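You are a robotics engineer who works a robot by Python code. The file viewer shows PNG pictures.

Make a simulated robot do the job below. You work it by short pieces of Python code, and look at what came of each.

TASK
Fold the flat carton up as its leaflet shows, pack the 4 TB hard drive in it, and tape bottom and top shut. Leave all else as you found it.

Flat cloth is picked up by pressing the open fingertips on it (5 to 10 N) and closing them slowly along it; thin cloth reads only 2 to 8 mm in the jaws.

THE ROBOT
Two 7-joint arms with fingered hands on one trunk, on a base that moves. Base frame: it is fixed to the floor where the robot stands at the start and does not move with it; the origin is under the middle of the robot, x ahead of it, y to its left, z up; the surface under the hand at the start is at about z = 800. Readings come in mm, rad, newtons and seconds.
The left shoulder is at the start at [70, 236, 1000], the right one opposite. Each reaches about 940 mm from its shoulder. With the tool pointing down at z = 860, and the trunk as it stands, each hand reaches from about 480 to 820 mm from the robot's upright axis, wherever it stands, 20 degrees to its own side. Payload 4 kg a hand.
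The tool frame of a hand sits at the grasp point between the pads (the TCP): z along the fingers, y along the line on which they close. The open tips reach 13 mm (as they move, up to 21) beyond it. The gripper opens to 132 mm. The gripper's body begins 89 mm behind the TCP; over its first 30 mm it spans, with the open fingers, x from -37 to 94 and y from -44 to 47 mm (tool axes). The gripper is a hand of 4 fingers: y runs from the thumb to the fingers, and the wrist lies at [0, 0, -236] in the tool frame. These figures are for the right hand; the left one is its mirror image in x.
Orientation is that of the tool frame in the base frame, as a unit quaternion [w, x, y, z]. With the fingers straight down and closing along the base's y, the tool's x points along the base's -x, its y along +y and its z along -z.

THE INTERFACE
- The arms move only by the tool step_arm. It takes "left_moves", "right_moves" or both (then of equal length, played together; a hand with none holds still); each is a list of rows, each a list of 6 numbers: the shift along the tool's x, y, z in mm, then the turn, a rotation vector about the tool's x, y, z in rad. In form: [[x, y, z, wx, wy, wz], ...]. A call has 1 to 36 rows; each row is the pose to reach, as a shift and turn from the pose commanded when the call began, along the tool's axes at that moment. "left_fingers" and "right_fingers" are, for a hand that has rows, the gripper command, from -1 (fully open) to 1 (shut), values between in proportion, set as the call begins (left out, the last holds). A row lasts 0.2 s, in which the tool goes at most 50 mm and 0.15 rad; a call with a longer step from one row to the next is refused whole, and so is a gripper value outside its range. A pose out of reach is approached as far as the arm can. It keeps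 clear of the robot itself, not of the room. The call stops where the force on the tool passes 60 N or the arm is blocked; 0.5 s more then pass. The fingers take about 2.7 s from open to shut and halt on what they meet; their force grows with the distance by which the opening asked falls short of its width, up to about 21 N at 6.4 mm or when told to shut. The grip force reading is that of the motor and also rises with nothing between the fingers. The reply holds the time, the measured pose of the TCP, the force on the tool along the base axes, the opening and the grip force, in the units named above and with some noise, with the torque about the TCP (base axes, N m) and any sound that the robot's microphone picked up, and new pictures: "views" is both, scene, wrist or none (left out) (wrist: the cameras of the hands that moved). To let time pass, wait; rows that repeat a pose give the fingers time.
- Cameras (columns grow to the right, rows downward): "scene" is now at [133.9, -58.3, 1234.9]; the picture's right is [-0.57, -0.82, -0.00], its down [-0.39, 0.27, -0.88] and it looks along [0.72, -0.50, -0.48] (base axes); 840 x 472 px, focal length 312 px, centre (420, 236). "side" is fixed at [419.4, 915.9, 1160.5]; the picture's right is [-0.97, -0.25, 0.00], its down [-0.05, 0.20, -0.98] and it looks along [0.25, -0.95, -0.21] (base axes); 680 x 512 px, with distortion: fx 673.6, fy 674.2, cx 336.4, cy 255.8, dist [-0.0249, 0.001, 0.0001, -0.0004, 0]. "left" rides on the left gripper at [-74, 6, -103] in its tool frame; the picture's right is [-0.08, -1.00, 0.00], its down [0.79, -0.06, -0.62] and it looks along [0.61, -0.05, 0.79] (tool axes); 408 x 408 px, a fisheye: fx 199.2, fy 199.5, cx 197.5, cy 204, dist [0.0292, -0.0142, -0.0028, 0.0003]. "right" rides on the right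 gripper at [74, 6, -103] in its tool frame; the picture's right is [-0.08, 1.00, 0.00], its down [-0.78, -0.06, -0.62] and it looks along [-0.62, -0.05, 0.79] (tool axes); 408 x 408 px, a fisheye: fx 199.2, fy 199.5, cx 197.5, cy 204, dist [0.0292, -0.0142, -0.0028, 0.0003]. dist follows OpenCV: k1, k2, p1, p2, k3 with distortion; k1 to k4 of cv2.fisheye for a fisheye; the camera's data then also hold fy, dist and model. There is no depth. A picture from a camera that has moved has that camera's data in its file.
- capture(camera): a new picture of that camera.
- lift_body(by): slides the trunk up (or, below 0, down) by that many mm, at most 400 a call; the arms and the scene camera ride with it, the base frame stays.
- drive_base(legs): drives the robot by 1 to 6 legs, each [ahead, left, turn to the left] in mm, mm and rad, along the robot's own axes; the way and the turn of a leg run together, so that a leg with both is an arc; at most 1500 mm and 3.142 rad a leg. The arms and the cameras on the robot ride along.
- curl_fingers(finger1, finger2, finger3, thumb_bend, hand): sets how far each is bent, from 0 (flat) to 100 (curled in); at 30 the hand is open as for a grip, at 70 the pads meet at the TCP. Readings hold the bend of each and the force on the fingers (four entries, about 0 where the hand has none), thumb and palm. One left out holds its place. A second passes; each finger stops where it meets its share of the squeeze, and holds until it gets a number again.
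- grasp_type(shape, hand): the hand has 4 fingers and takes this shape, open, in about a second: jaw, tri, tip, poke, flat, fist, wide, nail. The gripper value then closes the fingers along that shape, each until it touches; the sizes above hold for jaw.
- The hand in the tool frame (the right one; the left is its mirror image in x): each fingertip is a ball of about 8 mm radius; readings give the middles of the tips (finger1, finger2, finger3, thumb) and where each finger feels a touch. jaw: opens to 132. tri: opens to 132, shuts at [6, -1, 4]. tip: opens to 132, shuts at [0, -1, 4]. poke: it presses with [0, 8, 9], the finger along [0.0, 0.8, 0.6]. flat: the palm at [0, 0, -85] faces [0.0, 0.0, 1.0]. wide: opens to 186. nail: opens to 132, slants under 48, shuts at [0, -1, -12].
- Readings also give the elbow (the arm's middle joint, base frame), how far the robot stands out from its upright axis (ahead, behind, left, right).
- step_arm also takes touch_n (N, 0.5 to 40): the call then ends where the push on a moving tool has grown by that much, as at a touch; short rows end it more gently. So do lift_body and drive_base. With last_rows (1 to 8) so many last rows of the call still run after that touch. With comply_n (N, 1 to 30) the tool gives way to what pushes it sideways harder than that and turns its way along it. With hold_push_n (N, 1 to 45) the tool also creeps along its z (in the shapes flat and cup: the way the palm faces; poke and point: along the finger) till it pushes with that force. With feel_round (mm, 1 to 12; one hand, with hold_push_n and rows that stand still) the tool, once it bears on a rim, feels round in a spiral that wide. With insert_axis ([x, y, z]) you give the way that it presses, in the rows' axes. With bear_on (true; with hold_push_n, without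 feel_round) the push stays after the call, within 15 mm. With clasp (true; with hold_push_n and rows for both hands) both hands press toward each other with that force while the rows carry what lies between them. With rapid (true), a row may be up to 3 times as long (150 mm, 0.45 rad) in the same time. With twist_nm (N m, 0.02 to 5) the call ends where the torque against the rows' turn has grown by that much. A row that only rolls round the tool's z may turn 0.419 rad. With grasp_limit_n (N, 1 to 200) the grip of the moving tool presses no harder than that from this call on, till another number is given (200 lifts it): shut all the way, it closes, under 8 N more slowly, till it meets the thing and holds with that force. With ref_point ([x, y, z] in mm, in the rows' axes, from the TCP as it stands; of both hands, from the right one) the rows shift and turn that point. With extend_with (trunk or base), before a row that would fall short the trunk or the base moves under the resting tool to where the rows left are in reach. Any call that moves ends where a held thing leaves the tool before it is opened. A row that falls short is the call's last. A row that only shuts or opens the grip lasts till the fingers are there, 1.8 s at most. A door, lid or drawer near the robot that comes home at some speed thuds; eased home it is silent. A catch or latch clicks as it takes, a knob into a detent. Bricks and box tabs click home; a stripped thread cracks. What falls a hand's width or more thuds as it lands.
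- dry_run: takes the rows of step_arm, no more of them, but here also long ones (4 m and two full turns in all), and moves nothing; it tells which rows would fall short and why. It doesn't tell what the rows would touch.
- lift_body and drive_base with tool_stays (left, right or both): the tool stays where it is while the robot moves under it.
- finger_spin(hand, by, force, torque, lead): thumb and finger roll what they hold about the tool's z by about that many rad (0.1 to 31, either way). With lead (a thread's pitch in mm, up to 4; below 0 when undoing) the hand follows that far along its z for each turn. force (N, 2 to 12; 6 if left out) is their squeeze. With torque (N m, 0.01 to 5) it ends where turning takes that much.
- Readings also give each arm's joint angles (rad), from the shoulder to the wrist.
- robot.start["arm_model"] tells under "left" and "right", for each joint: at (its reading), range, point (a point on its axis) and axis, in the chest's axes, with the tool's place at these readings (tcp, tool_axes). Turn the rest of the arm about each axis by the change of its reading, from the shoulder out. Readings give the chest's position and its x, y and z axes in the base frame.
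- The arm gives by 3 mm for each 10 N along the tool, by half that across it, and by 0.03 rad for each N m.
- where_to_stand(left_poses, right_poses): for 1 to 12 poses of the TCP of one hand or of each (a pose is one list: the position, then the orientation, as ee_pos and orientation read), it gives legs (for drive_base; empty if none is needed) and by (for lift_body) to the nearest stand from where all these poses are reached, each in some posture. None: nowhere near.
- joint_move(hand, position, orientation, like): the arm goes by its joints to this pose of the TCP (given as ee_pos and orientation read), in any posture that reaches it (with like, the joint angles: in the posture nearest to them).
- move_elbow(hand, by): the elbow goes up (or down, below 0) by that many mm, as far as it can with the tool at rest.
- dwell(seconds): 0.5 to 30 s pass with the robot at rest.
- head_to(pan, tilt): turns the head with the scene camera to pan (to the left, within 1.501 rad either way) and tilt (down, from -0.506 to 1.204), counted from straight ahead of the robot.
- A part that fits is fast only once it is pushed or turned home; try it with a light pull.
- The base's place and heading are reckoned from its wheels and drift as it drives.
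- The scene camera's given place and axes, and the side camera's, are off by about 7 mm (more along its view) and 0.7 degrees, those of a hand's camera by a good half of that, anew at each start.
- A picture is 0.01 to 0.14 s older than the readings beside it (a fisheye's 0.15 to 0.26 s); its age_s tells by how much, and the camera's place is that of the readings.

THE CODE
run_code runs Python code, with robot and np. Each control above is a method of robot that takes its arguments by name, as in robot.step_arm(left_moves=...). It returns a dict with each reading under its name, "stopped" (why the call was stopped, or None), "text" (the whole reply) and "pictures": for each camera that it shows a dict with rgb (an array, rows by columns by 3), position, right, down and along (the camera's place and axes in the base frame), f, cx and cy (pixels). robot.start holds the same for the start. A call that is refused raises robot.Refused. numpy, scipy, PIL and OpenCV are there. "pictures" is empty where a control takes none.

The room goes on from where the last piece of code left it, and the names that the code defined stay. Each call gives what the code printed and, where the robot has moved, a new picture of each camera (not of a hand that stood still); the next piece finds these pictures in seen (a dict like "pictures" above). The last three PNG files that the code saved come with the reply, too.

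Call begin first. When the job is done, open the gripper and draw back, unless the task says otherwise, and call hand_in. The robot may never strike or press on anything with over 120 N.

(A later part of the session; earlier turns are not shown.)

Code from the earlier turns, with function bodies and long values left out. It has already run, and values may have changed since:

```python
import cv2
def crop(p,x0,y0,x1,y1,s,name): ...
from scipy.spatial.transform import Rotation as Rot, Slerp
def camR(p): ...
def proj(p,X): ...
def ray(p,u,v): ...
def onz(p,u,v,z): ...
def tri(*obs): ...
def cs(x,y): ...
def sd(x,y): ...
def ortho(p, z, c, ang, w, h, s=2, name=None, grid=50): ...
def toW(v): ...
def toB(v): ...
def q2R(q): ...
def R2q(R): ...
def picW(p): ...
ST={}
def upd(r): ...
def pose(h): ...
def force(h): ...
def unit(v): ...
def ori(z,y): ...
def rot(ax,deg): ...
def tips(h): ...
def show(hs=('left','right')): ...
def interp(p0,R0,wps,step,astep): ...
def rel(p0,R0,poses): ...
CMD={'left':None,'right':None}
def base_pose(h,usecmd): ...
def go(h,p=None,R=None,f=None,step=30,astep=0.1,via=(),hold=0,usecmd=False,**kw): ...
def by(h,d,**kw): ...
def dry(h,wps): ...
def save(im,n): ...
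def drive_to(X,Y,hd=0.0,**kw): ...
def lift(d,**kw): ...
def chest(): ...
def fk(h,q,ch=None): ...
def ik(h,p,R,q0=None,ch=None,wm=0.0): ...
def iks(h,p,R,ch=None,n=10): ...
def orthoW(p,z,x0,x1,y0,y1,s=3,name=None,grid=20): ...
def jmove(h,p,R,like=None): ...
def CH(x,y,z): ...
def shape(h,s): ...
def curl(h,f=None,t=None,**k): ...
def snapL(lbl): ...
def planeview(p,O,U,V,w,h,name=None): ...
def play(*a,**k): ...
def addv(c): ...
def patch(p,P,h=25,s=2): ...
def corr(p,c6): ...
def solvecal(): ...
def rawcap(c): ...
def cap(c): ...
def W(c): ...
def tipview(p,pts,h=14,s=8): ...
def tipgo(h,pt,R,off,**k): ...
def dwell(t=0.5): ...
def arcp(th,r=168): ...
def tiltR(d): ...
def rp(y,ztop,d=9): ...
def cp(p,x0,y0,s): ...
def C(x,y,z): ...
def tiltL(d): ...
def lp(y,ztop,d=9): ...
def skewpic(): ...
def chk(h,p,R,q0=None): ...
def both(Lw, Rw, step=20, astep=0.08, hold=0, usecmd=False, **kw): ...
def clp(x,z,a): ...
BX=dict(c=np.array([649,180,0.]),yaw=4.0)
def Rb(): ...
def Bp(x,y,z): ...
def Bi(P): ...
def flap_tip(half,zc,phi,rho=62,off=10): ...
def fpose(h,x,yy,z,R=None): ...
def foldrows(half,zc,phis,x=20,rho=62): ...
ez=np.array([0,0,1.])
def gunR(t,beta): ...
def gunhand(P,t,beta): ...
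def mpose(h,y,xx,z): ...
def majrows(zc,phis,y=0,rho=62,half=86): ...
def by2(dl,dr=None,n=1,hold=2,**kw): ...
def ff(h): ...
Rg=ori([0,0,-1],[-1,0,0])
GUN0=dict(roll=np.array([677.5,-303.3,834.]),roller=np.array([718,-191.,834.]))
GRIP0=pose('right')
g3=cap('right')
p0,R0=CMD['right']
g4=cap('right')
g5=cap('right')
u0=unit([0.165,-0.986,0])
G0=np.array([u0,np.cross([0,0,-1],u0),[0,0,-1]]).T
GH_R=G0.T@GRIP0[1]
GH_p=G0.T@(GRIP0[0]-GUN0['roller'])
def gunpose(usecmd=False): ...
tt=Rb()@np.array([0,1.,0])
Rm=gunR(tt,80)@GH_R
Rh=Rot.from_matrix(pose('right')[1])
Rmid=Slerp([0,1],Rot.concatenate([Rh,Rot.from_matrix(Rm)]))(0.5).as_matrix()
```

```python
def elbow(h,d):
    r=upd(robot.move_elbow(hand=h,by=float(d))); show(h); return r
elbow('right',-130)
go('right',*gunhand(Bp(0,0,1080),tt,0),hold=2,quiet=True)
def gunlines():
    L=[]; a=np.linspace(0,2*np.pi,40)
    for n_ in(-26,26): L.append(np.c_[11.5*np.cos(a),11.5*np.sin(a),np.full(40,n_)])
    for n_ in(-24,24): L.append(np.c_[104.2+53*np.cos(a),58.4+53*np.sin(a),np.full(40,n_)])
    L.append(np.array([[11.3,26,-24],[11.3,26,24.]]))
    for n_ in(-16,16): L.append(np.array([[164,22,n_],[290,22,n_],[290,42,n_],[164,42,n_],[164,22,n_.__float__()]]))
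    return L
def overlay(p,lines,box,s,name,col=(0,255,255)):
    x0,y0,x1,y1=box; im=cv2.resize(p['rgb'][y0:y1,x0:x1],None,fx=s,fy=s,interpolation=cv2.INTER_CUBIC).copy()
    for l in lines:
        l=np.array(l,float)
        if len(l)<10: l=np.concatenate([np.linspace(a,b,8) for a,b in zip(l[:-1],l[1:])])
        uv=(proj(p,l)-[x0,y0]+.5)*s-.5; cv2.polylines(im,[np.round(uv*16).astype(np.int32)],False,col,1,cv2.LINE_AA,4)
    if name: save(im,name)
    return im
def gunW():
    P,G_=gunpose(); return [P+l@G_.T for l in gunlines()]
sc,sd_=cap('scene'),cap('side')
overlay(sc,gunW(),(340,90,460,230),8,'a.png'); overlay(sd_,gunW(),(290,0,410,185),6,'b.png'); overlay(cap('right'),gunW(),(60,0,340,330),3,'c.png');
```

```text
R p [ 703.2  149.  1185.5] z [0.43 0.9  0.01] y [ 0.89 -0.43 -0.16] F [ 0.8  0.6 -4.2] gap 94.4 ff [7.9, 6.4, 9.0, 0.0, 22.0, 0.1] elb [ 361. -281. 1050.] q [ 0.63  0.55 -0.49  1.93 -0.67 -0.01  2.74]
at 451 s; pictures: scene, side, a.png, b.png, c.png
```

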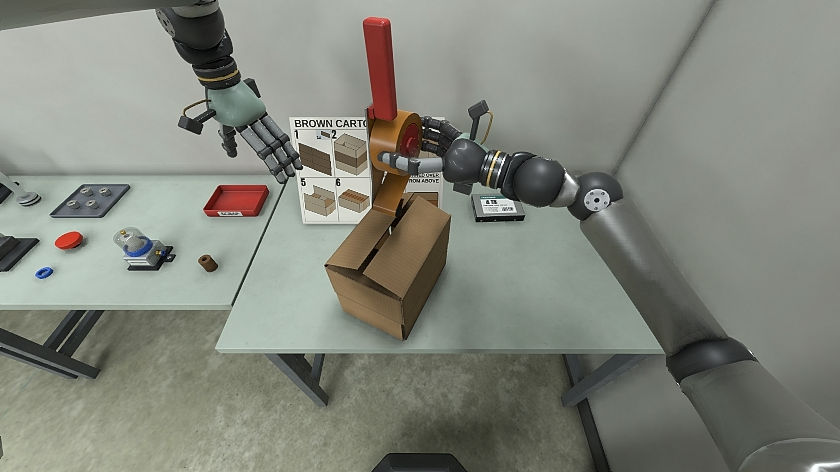

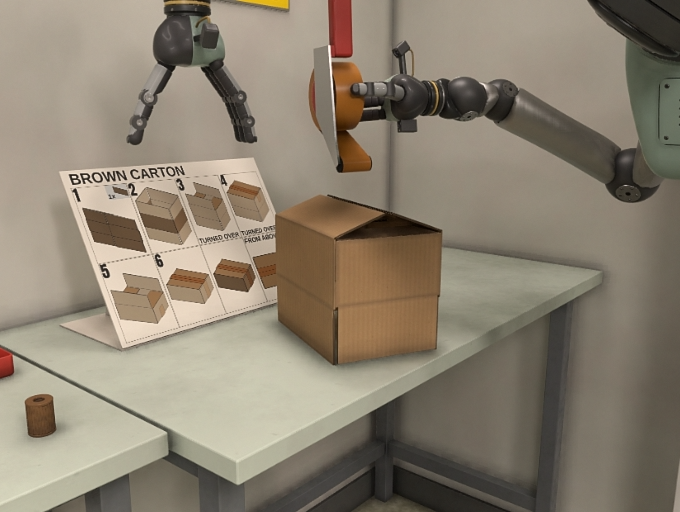

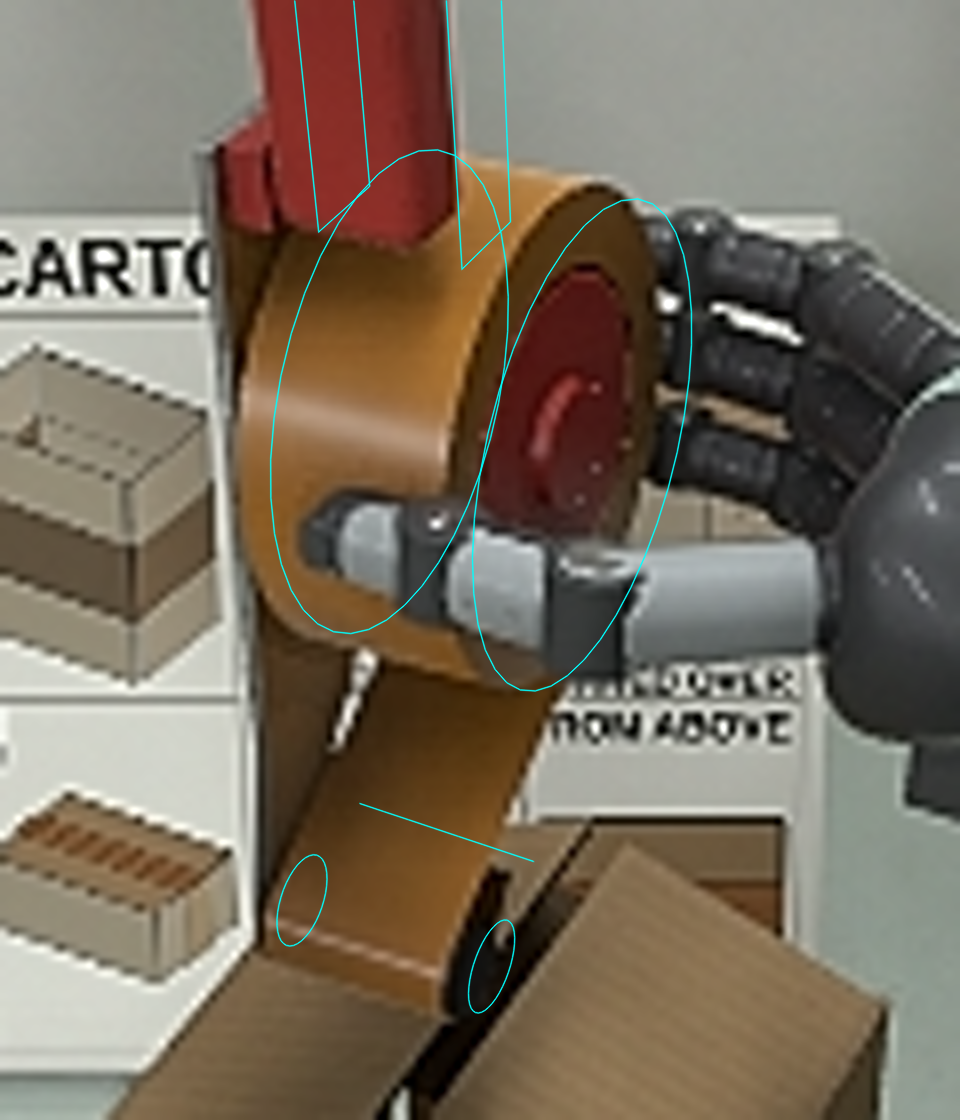

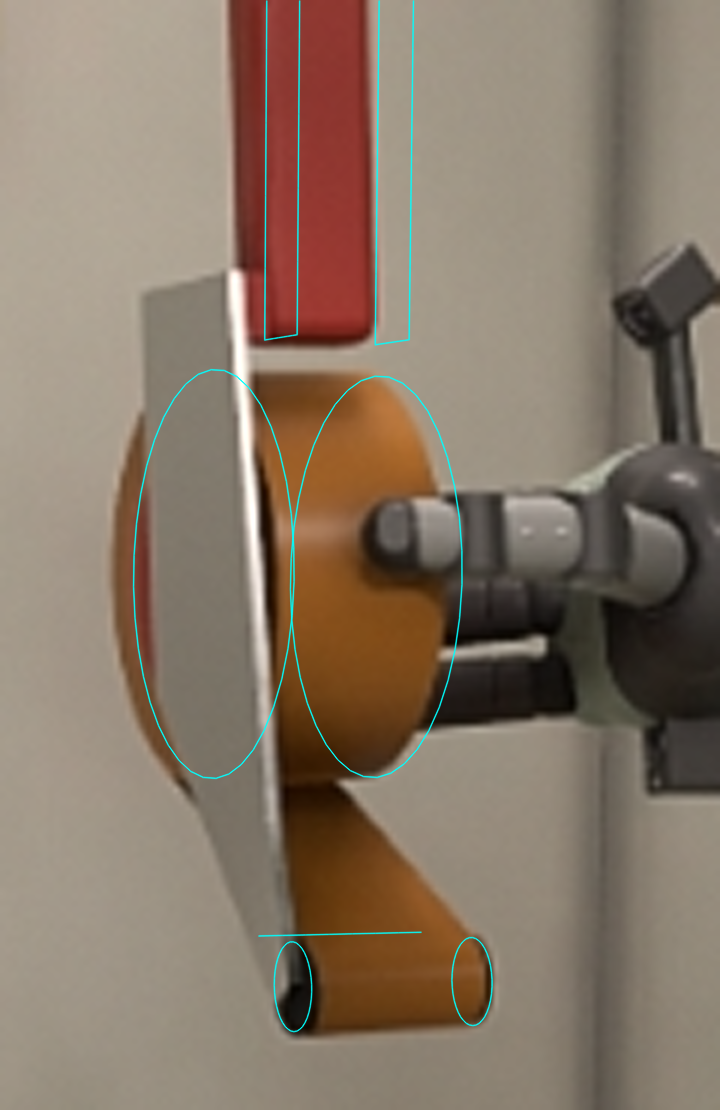

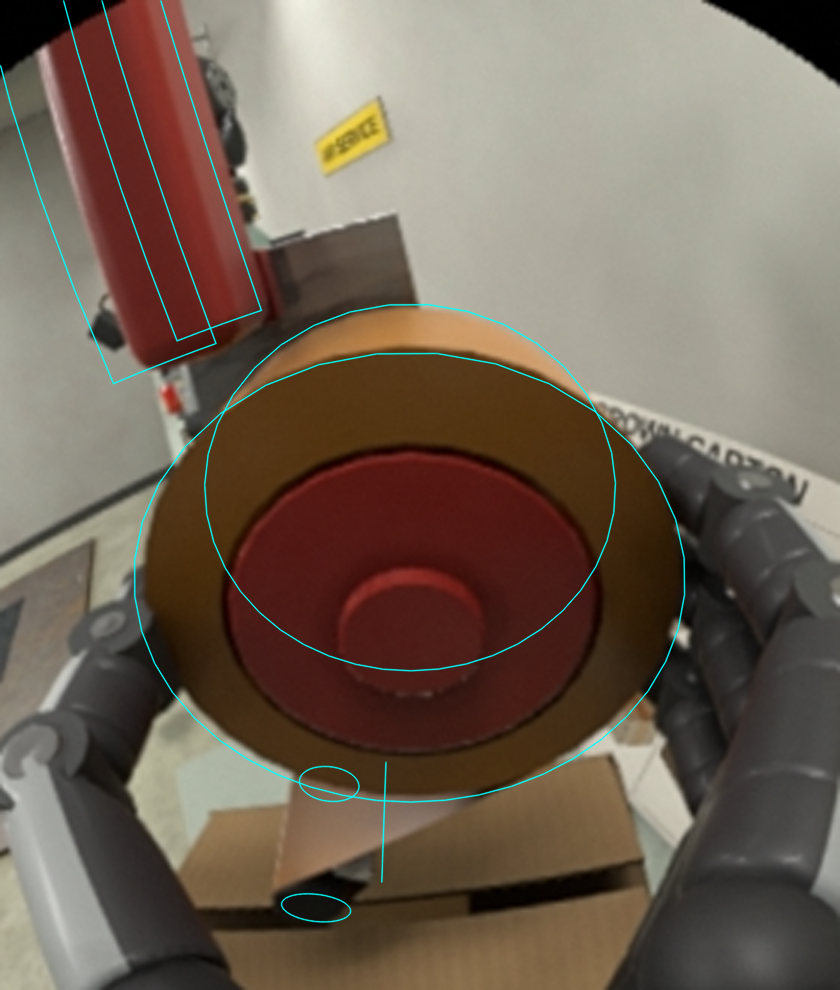

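```python
def adjust_gun(dp,rv_deg):
    # true gun frame = model frame shifted by dp and turned by rv (in gun axes)
    global GH_R,GH_p
    D=Rot.from_rotvec(np.radians(rv_deg)).as_matrix(); GH_R=D.T@GH_R; GH_p=D.T@(GH_p-np.array(dp,float))
adjust_gun([-0.5,0,2],[0,-1.5,0])
gref=cap('right')
def gun(y,z,beta,x=0): return gunhand(Bp(x,y,z),tt,beta)
def gshow():
    P,G_=gunpose(); F=force('right')+[0,0,3.9]; T=toW(ST['right_wrist_torque'])
    print('roller',Bi(P).round(1),'beta',round(np.degrees(np.arctan2(G_[:,0]@tt,G_[2,0])),1),'F(n,t,z)',(F@Rb()).round(1),'T',(T@Rb()).round(2),'gap',ST['right_finger_gap'],'| left F',(force('left')@Rb()).round(1),ST['left_finger forces'][:5],'q7',ST['right_joint angles'][6])
go('right',*gun(-158,1060,0),step=20,hold=1); gshow()
RL1=Rb()@ori([0,0,-1],[-1,0,0])
go('left',Bp(0,-30,1060),RL1,via=[(Bp(60,0,1110),None)],f=-0.06,step=25,hold=1)
go('left',Bp(0,-30,1000),RL1,step=3,usecmd=True,touch_n=16); print(Bi(tips('left')))
```

```text
R p [ 844.8   77.3 1165. ] z [0.42 0.91 0.03] y [ 0.9  -0.41 -0.17] F [-0.7  0.2 -3.9] gap 94.4 ff [7.8, 6.3, 9.1, 0.0, 22.1, 0.0] elb [ 426. -260. 1107.] q [ 0.91  0.49 -0.56  1.27 -0.78  0.37  2.52]
roller [  -1.1 -157.4 1060.7] beta -0.1 F(n,t,z) [-0.1  0.7  0. ] T [-0.01  0.08 -0.02] gap 94.4 | left F [ 0.6 -1.   0. ] [0.0, 0.0, 0.1, 0.1, 0.0] q7 2.519
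L p [ 678.6  166.2 1058.8] z [-0.01  0.   -1.  ] y [-0.43 -0.9   0.  ] F [-0.8  0.7  0.5] gap 69.7 ff [0.0, 0.1, 0.0, 0.1, 0.1, 0.0] elb [ 474.  378. 1430.] q [ 2.08  0.13 -2.11  1.41 -1.2   0.57  0.81]
L p [ 678.6  166.2 1002.6] z [ 0. -0. -1.] y [-0.43 -0.9  -0.  ] F [ 0.  -0.1 10.4] gap 68.3 ff [2.6, 2.0, 1.3, 0.1, 4.7, 0.0] elb [ 486.  376. 1401.] q [ 1.98  0.13 -2.12  1.41 -1.14  0.47  0.83]
[[-44.58  -4.61 997.72]
 [-44.84 -27.81 997.96]
 [-43.49 -50.42 997.81]
 [ 41.96 -27.59 998.34]]
at 461 s; pictures: scene, right, left, side
```

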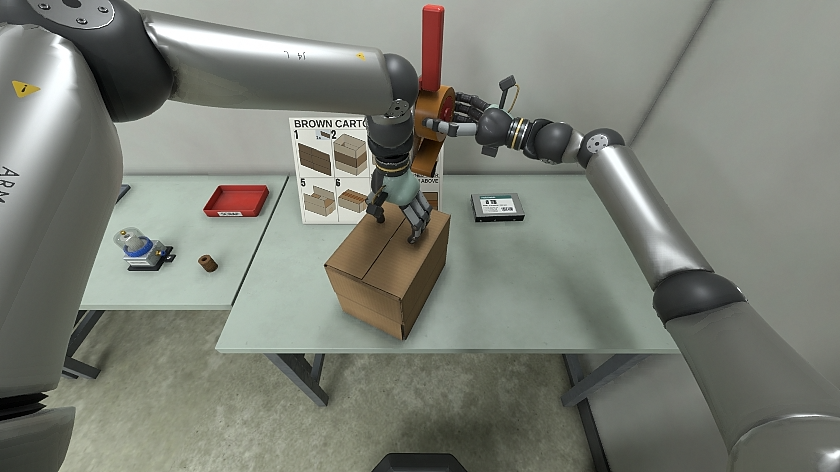

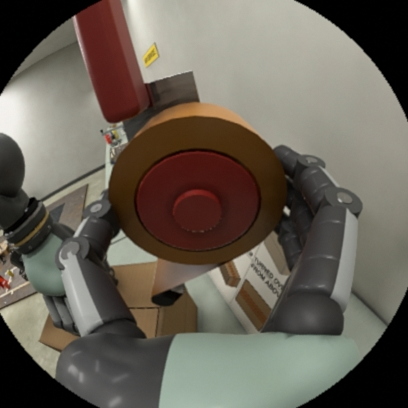

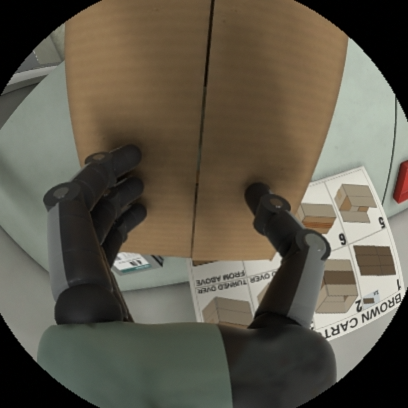

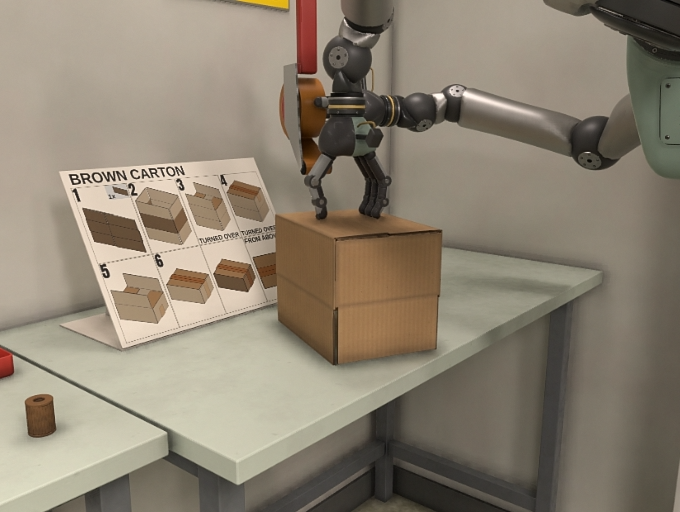

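```python
by('left',[0,0,-3.5],step=1.5,hold=2,usecmd=True)
def orthoB(p,z,x0=-110,x1=110,y0=-160,y1=160,s=3,name=None,grid=20):
    # box frame: +x(n) to the left, -y (far end) up
    Yb,Xb=np.meshgrid(y0+np.arange(int((y1-y0)*s))/s,x1-np.arange(int((x1-x0)*s))/s,indexing='ij')
    P=BX['c']+np.stack([Xb,Yb,np.full(Xb.shape,float(z))],-1).reshape(-1,3)@Rb().T
    uv=proj(p,P).reshape(Xb.shape+(2,)).astype(np.float32); im=cv2.remap(p['rgb'],uv[...,0],uv[...,1],cv2.INTER_CUBIC)
    if grid:
        ov=im.copy()
        for x in range(int(np.ceil(x0/grid))*grid,int(x1)+1,grid): cv2.line(ov,(int((x1-x)*s),0),(int((x1-x)*s),im.shape[0]),(0,255,255),1)
        for y in range(int(np.ceil(y0/grid))*grid,int(y1)+1,grid): cv2.line(ov,(0,int((y-y0)*s)),(im.shape[1],int((y-y0)*s)),(0,255,255),1)
        im=cv2.addWeighted(im,0.8,ov,0.2,0)
        for x in range(int(np.ceil(x0/grid))*grid,int(x1)+1,grid): cv2.putText(im,str(x),(int((x1-x)*s)-10,12),0,0.4,(0,0,255),1)
        for y in range(int(np.ceil(y0/grid))*grid,int(y1)+1,grid): cv2.putText(im,str(y),(2,int((y-y0)*s)+4),0,0.4,(0,0,255),1)
    if name: save(im,name)
    return im
go('right',*gun(-152,945,0),step=15,hold=2,touch_n=4,quiet=True); gshow()
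save(np.hstack([orthoB(cap('left'),989),orthoB(cap('scene'),989)]),'a.png')
```

```text
L p [ 678.9  166.6 1002.2] z [-0.   -0.01 -1.  ] y [-0.43 -0.9   0.01] F [-1.6  1.3 15.5] gap 70.2 ff [3.9, 4.2, 3.8, 0.0, 3.6, 0.1] elb [ 487.  379. 1399.] q [ 1.97  0.13 -2.12  1.41 -1.14  0.47  0.82]
roller [   1.  -152.3  945.4] beta -0.1 F(n,t,z) [ 0.   0.  -0.1] T [-0.02  0.07  0.01] gap 94.7 | left F [ 0.4  2.2 17.3] [3.6, 8.7, 0.4, 0.0, 4.1] q7 2.344
at 468 s; pictures: scene, right, side, a.png
```

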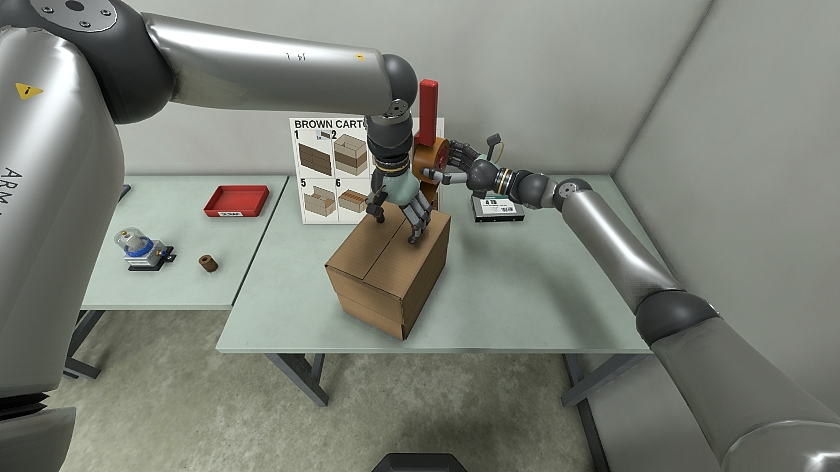

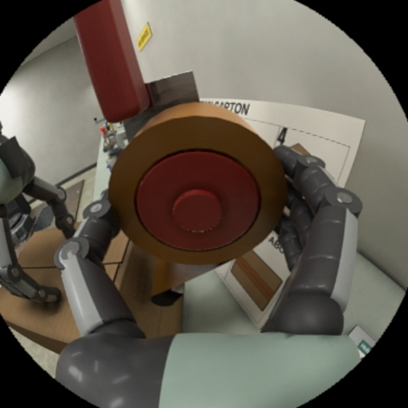

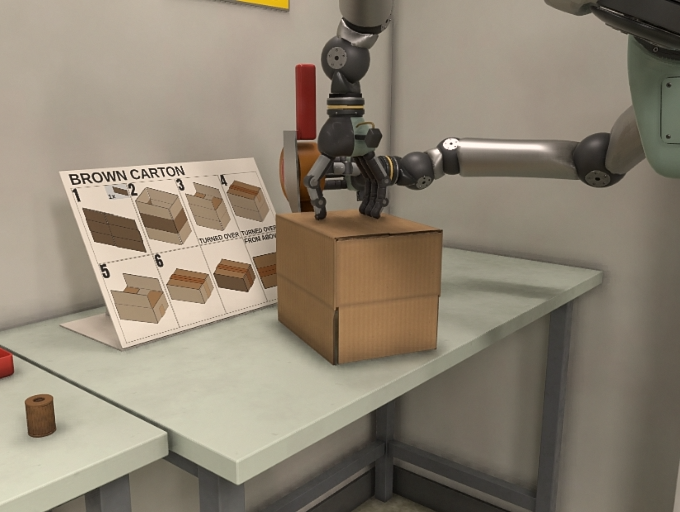

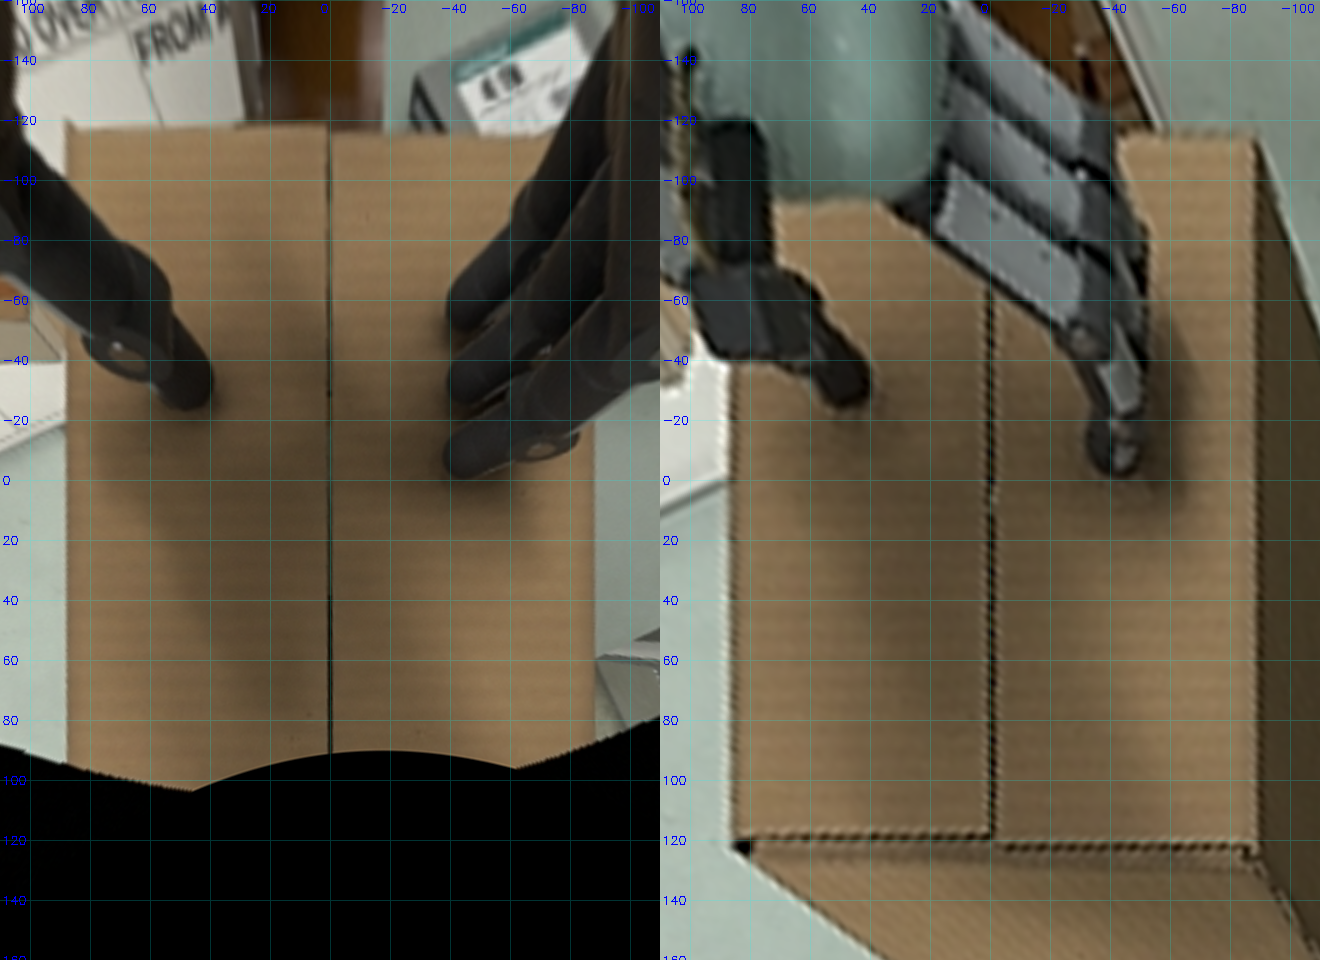

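```python
go('right',*gun(-138,945,0),step=5,quiet=True,usecmd=True)
go('right',*gun(-126,945,0),step=1,quiet=True,usecmd=True,touch_n=3); gshow()
dwell(.5); gshow()
def gcrop(name='a.png'):
    p=cap('right'); crop(p,100,220,280,350,7,name)
gcrop()
```

```text
>> heard: rip
STOPPED: stopped in row 5 (right hand): the force on the tool changed by as much as was asked; the commanded pose now lies on the
roller [   1.9 -139.1  944.4] beta 0.6 F(n,t,z) [-0.4 -1.6 -0.5] T [-0.17  0.05 -0.06] gap 94.8 | left F [1.3 0.8 6.1] [0.9, 0.0, 2.1, 0.0, 3.1] q7 2.349
roller [   1.5 -139.2  944.7] beta 0.4 F(n,t,z) [-0.7 -0.5  0.1] T [-0.18  0.07 -0.01] gap 94.8 | left F [1.1 0.8 5.4] [2.6, 0.1, 0.0, 0.0, 2.9] q7 2.354
at 472 s; pictures: scene, right, side, a.png
```

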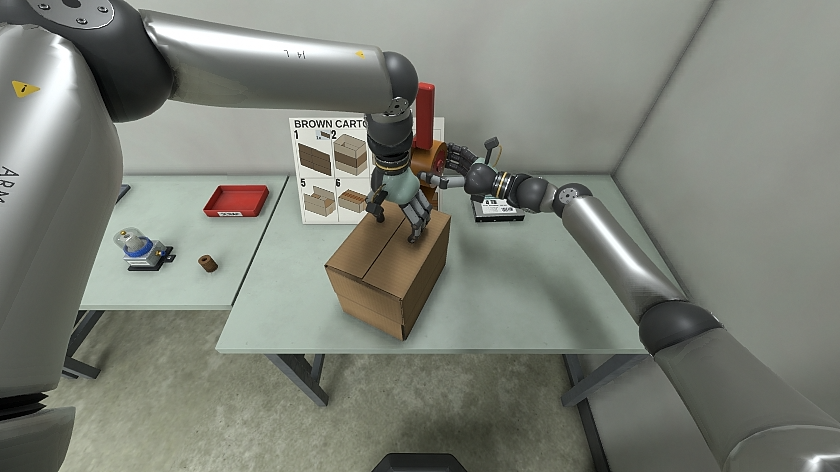

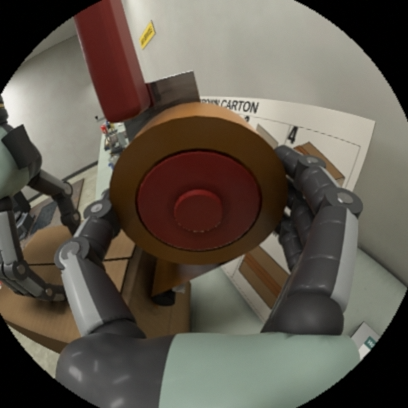

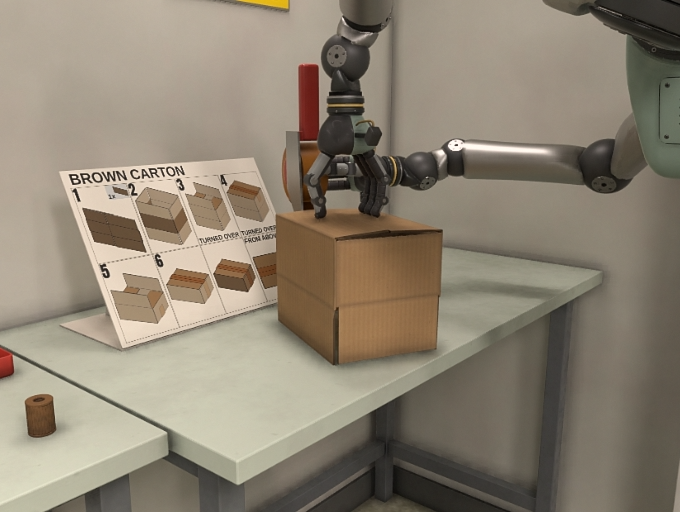

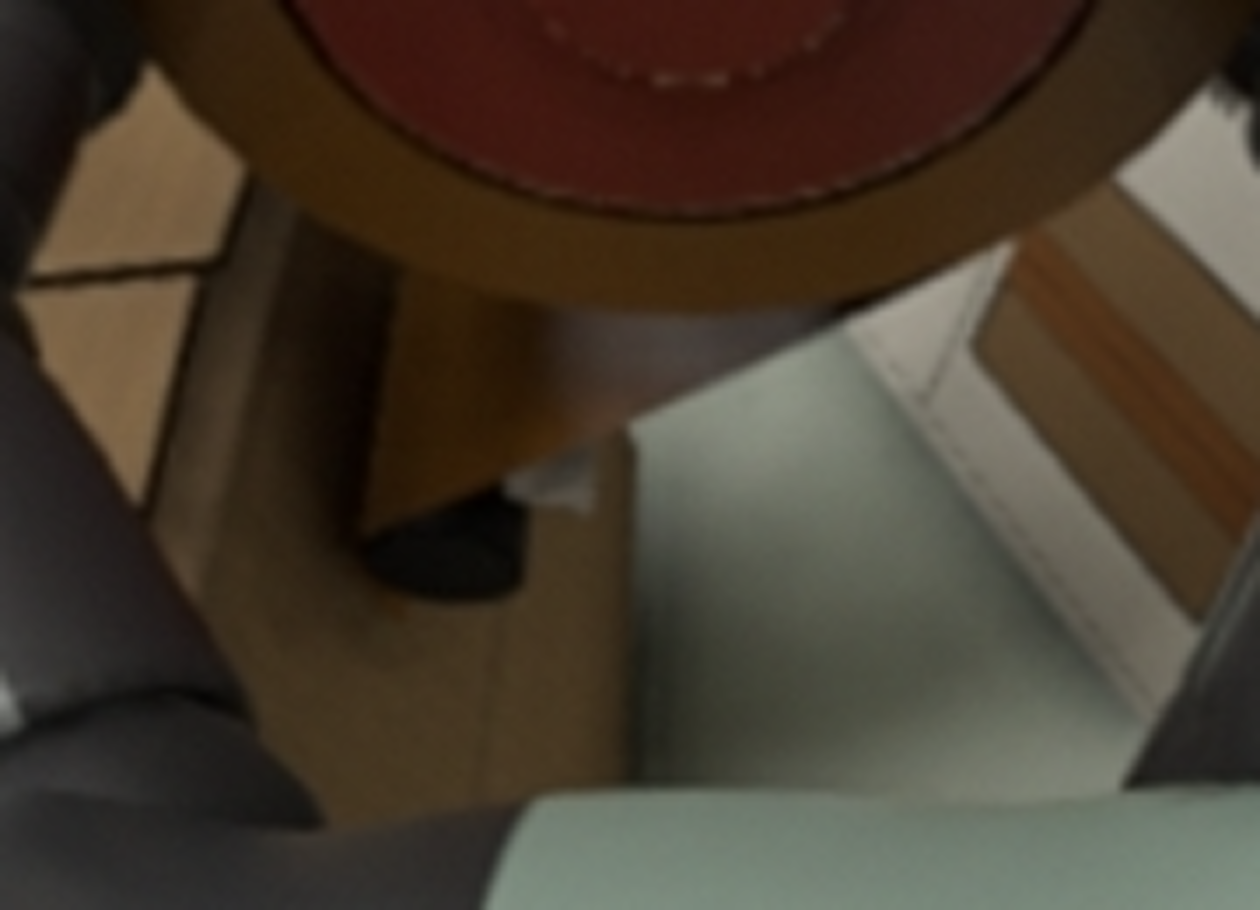

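```python
print(Bi(pose('left')[0]))
def bear(n,rows=6):
    r=upd(robot.step_arm(left_moves=[[0,0,0,0,0,0]]*rows,hold_push_n=n,bear_on=True)); CMD['left']=None
    print([l for l in r['text'].split('\n') if not l.startswith(('left_','right_','time:','trunk travel','robot x','stands out','chest ','head pan','left joints','stops so'))]); print(Bi(tips('left')).round(1).tolist())
bear(16); gshow()
crop(cap('left'),120,200,290,320,7,'a.png')
```

```text
[  -0.33  -28.78 1003.5 ]
[]
[[-43.8, -5.2, 997.4], [-44.8, -28.7, 997.9], [-43.4, -52.0, 997.9], [42.1, -29.2, 998.6]]
roller [   1.3 -138.7  944.4] beta 0.6 F(n,t,z) [ 0.3 -2.9  0.5] T [-0.3   0.05 -0.08] gap 94.8 | left F [ 1.5  3.8 16.1] [0.0, 5.8, 2.9, 0.1, 6.8] q7 2.349
at 473 s; pictures: scene, side, a.png
```

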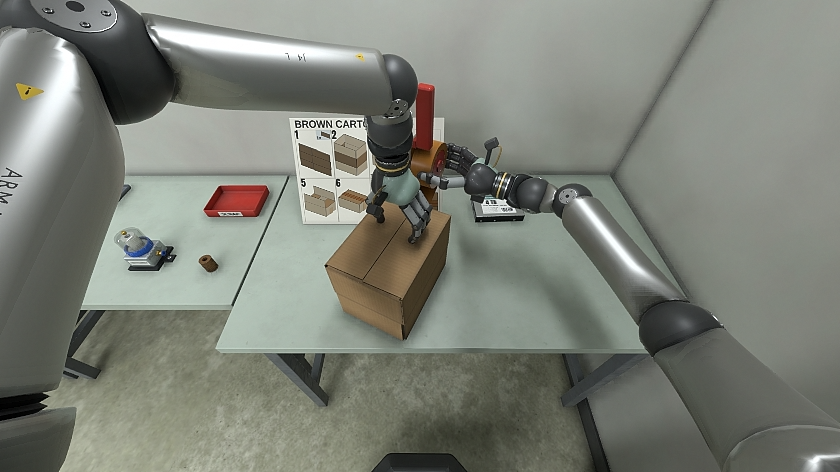

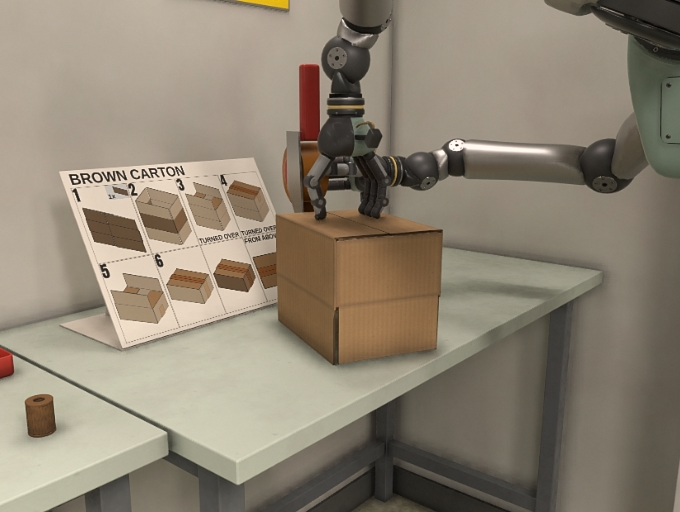

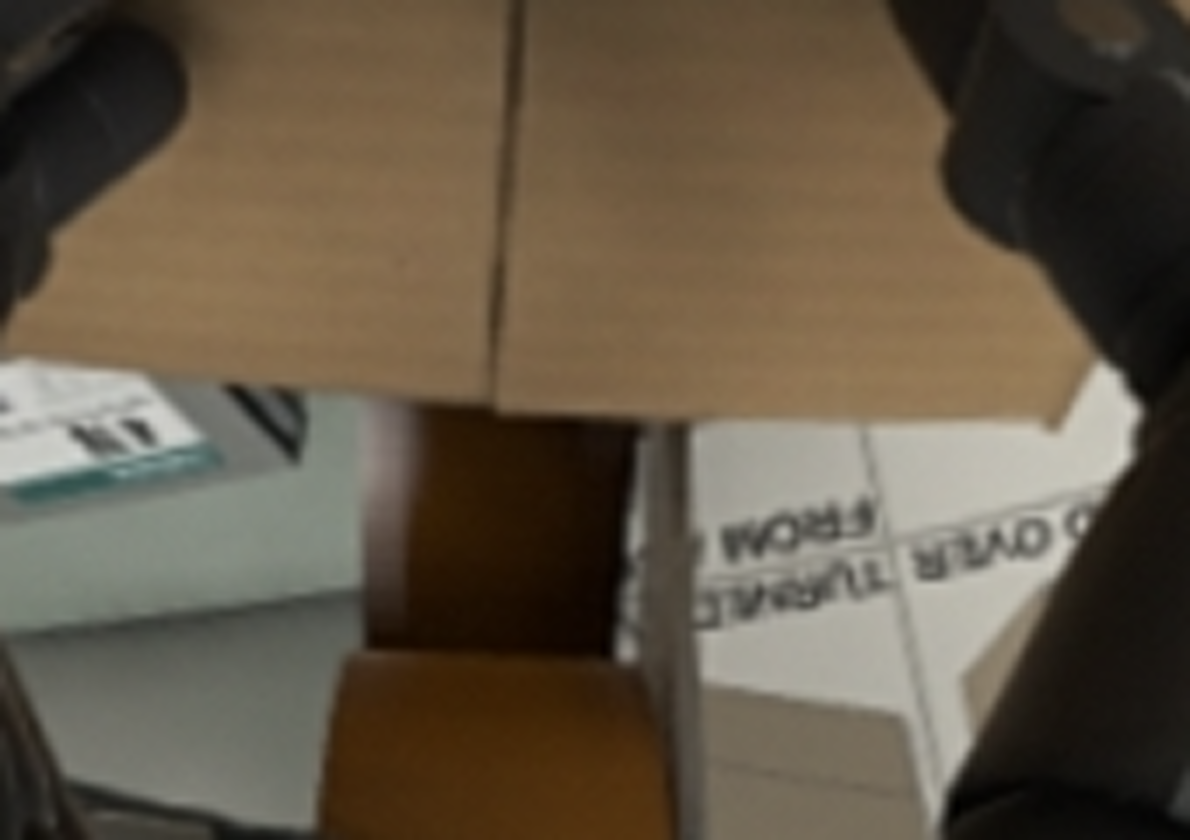

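```python
GC=None
def gset():
    # commanded gun state: taken from the measured pose
    global GC
    P,G_=gunpose(); b=Bi(P); GC=dict(x=b[0],y=b[1],z=b[2],beta=np.degrees(np.arctan2(G_[:,0]@tt,G_[2,0])))
def gmove(wps,step=4,astep=0.03,hold=2,show_=True,**kw):
    # wps: list of dicts of absolute changes to GC
    global GC
    rows=[]; a=dict(GC)
    for w in wps:
        b=dict(a); b.update(w)
        n=max(1,int(np.ceil(max(np.linalg.norm([b[k]-a[k] for k in 'xyz'])/step,np.radians(abs(b['beta']-a['beta']))/astep))))
        for i in range(1,n+1):
            m={k:a[k]+(b[k]-a[k])*i/n for k in a}; rows.append(gun(m['y'],m['z'],m['beta'],m['x']))
        a=b
    CMD['right']=gun(GC['y'],GC['z'],GC['beta'],GC['x'])
    r=play(R=rows+rows[-1:]*hold,usecmd=True,quiet=True,**kw)
    if r['stopped']: gset()
    else: GC=a
    if show_: gshow()
    return r
gset(); print(GC)
y0=GC['y']
gmove([dict(y=y0+1,z=955)],step=2.5)
gmove([dict(z=968)],step=2.5)
gcrop()
```

```text
{'x': np.float64(1.26075801935833), 'y': np.float64(-138.7485769534117), 'z': np.float64(944.4136478451626), 'beta': np.float64(0.5929088614489679)}
roller [   0.7 -137.9  953.7] beta 0.7 F(n,t,z) [ 0.1 -2.8  0.7] T [-0.35  0.05 -0.05] gap 94.8 | left F [ 0.8  3.9 15.4] [0.0, 5.5, 3.2, 0.1, 7.4] q7 2.367
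roller [   1.2 -138.3  968.2] beta 0.4 F(n,t,z) [-0.2 -2.9 -0.6] T [-0.28  0.05 -0.06] gap 94.9 | left F [-0.6  3.2 16. ] [0.0, 7.0, 1.2, 0.0, 7.9] q7 2.386
at 477 s; pictures: scene, right, side, a.png
```

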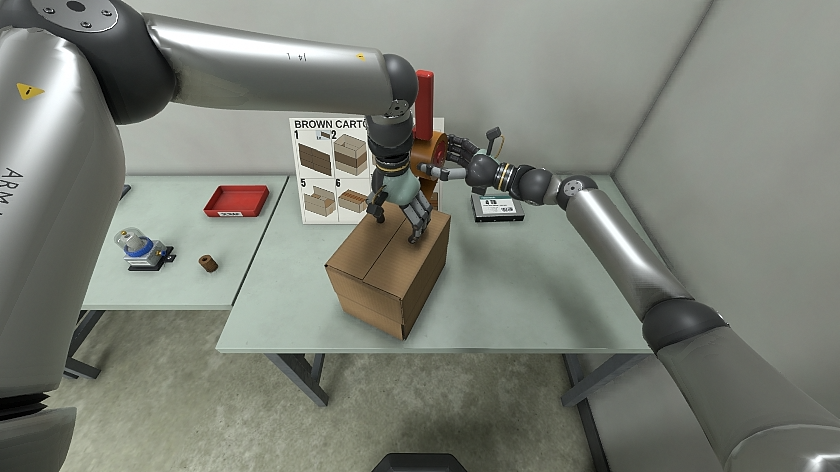

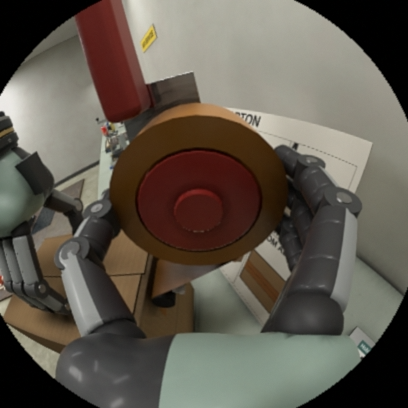

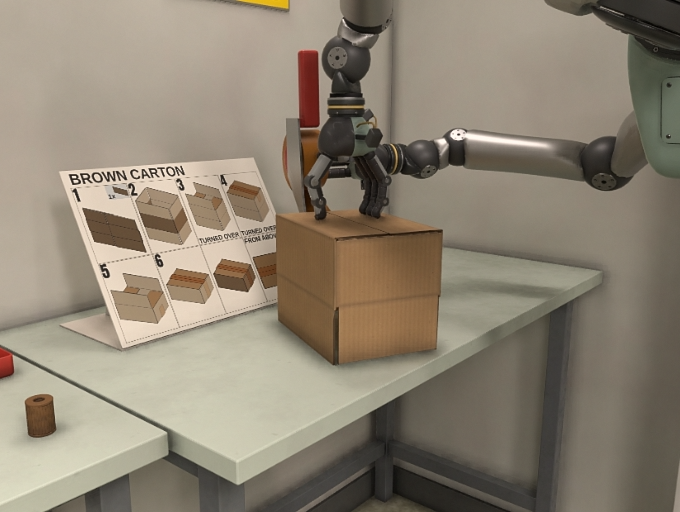

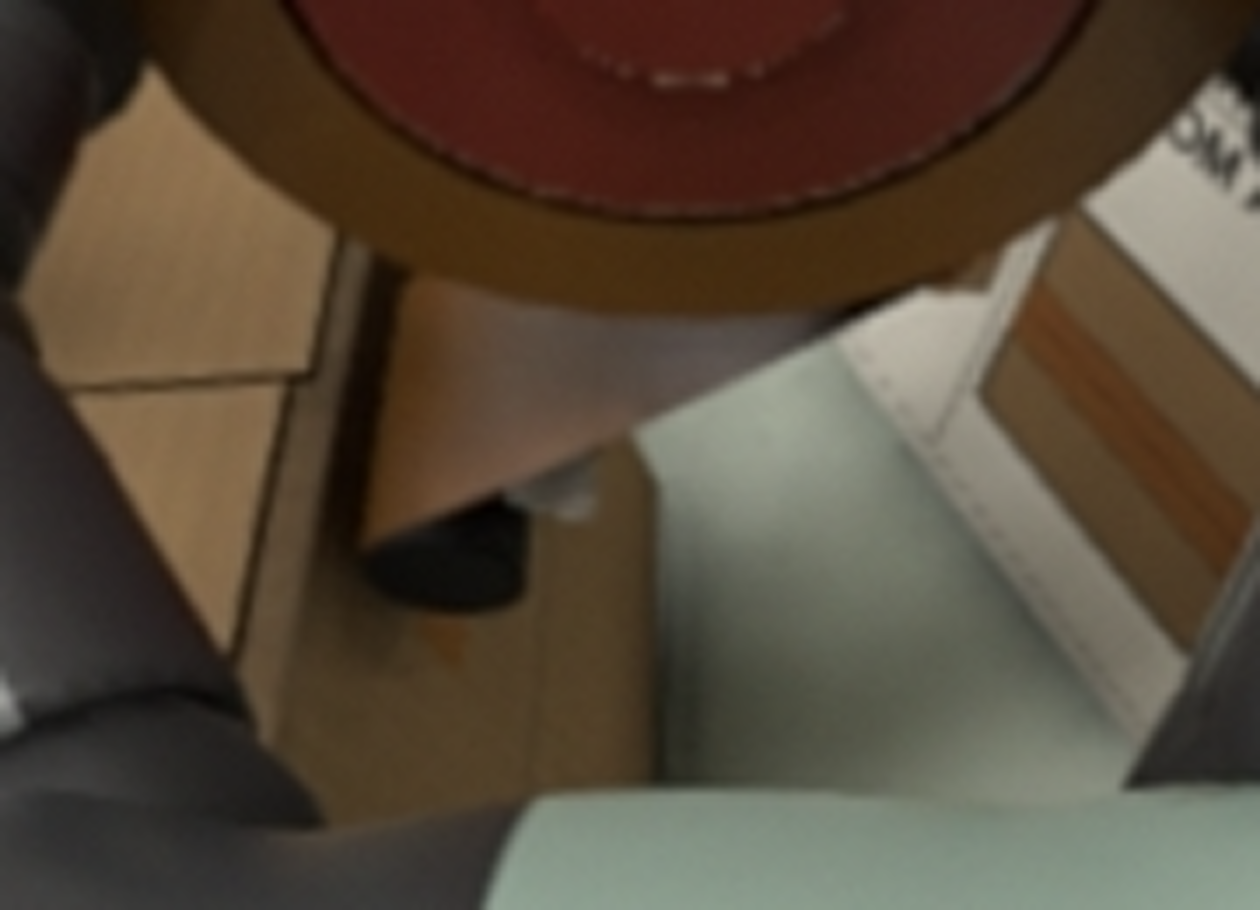

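```python
gmove([dict(z=984)],step=3)
yw=GC['y']
for a in(25,50,72,90):
    r_=12.5; gmove([dict(y=yw+r_-r_*np.cos(np.radians(a))+a/90*1.5,z=986+(r_+1.5)*np.sin(np.radians(a)))],step=2)
gcrop(); crop(cap('left'),120,200,290,320,7,'b.png')
```

```text
roller [   1.3 -138.5  983. ] beta 0.4 F(n,t,z) [-0.3 -2.1  0.2] T [-0.25  0.06 -0.07] gap 94.9 | left F [-0.1  3.7 15.3] [0.1, 4.8, 3.3, 0.1, 6.7] q7 2.412
roller [   2.3 -135.3  993.2] beta 0.1 F(n,t,z) [ 0.1  0.  -0.7] T [-0.05  0.08 -0.01] gap 94.9 | left F [ 0.8  2.6 15.4] [0.0, 4.3, 4.0, 0.1, 6.9] q7 2.431
roller [   2.  -132.   997.4] beta 0.1 F(n,t,z) [-0.6 -0.1 -0.6] T [-0.06  0.05 -0.02] gap 94.9 | left F [ 0.9  1.2 15.8] [0.1, 4.9, 3.0, 0.1, 8.1] q7 2.443
roller [   1.4 -126.3  999.7] beta 0.1 F(n,t,z) [-1.1 -0.4 -1.2] T [-0.02  0.09  0.  ] gap 94.9 | left F [ 1.1  0.2 15.3] [0.0, 5.2, 3.7, 0.0, 6.8] q7 2.452
roller [   1.2 -123.2 1000.1] beta 0.1 F(n,t,z) [1.  0.2 0.7] T [-0.02  0.06  0.  ] gap 94.7 | left F [ 0.7  1.9 14.9] [0.0, 4.8, 3.8, 0.0, 6.8] q7 2.457
at 485 s; pictures: scene, right, side, a.png, b.png
```

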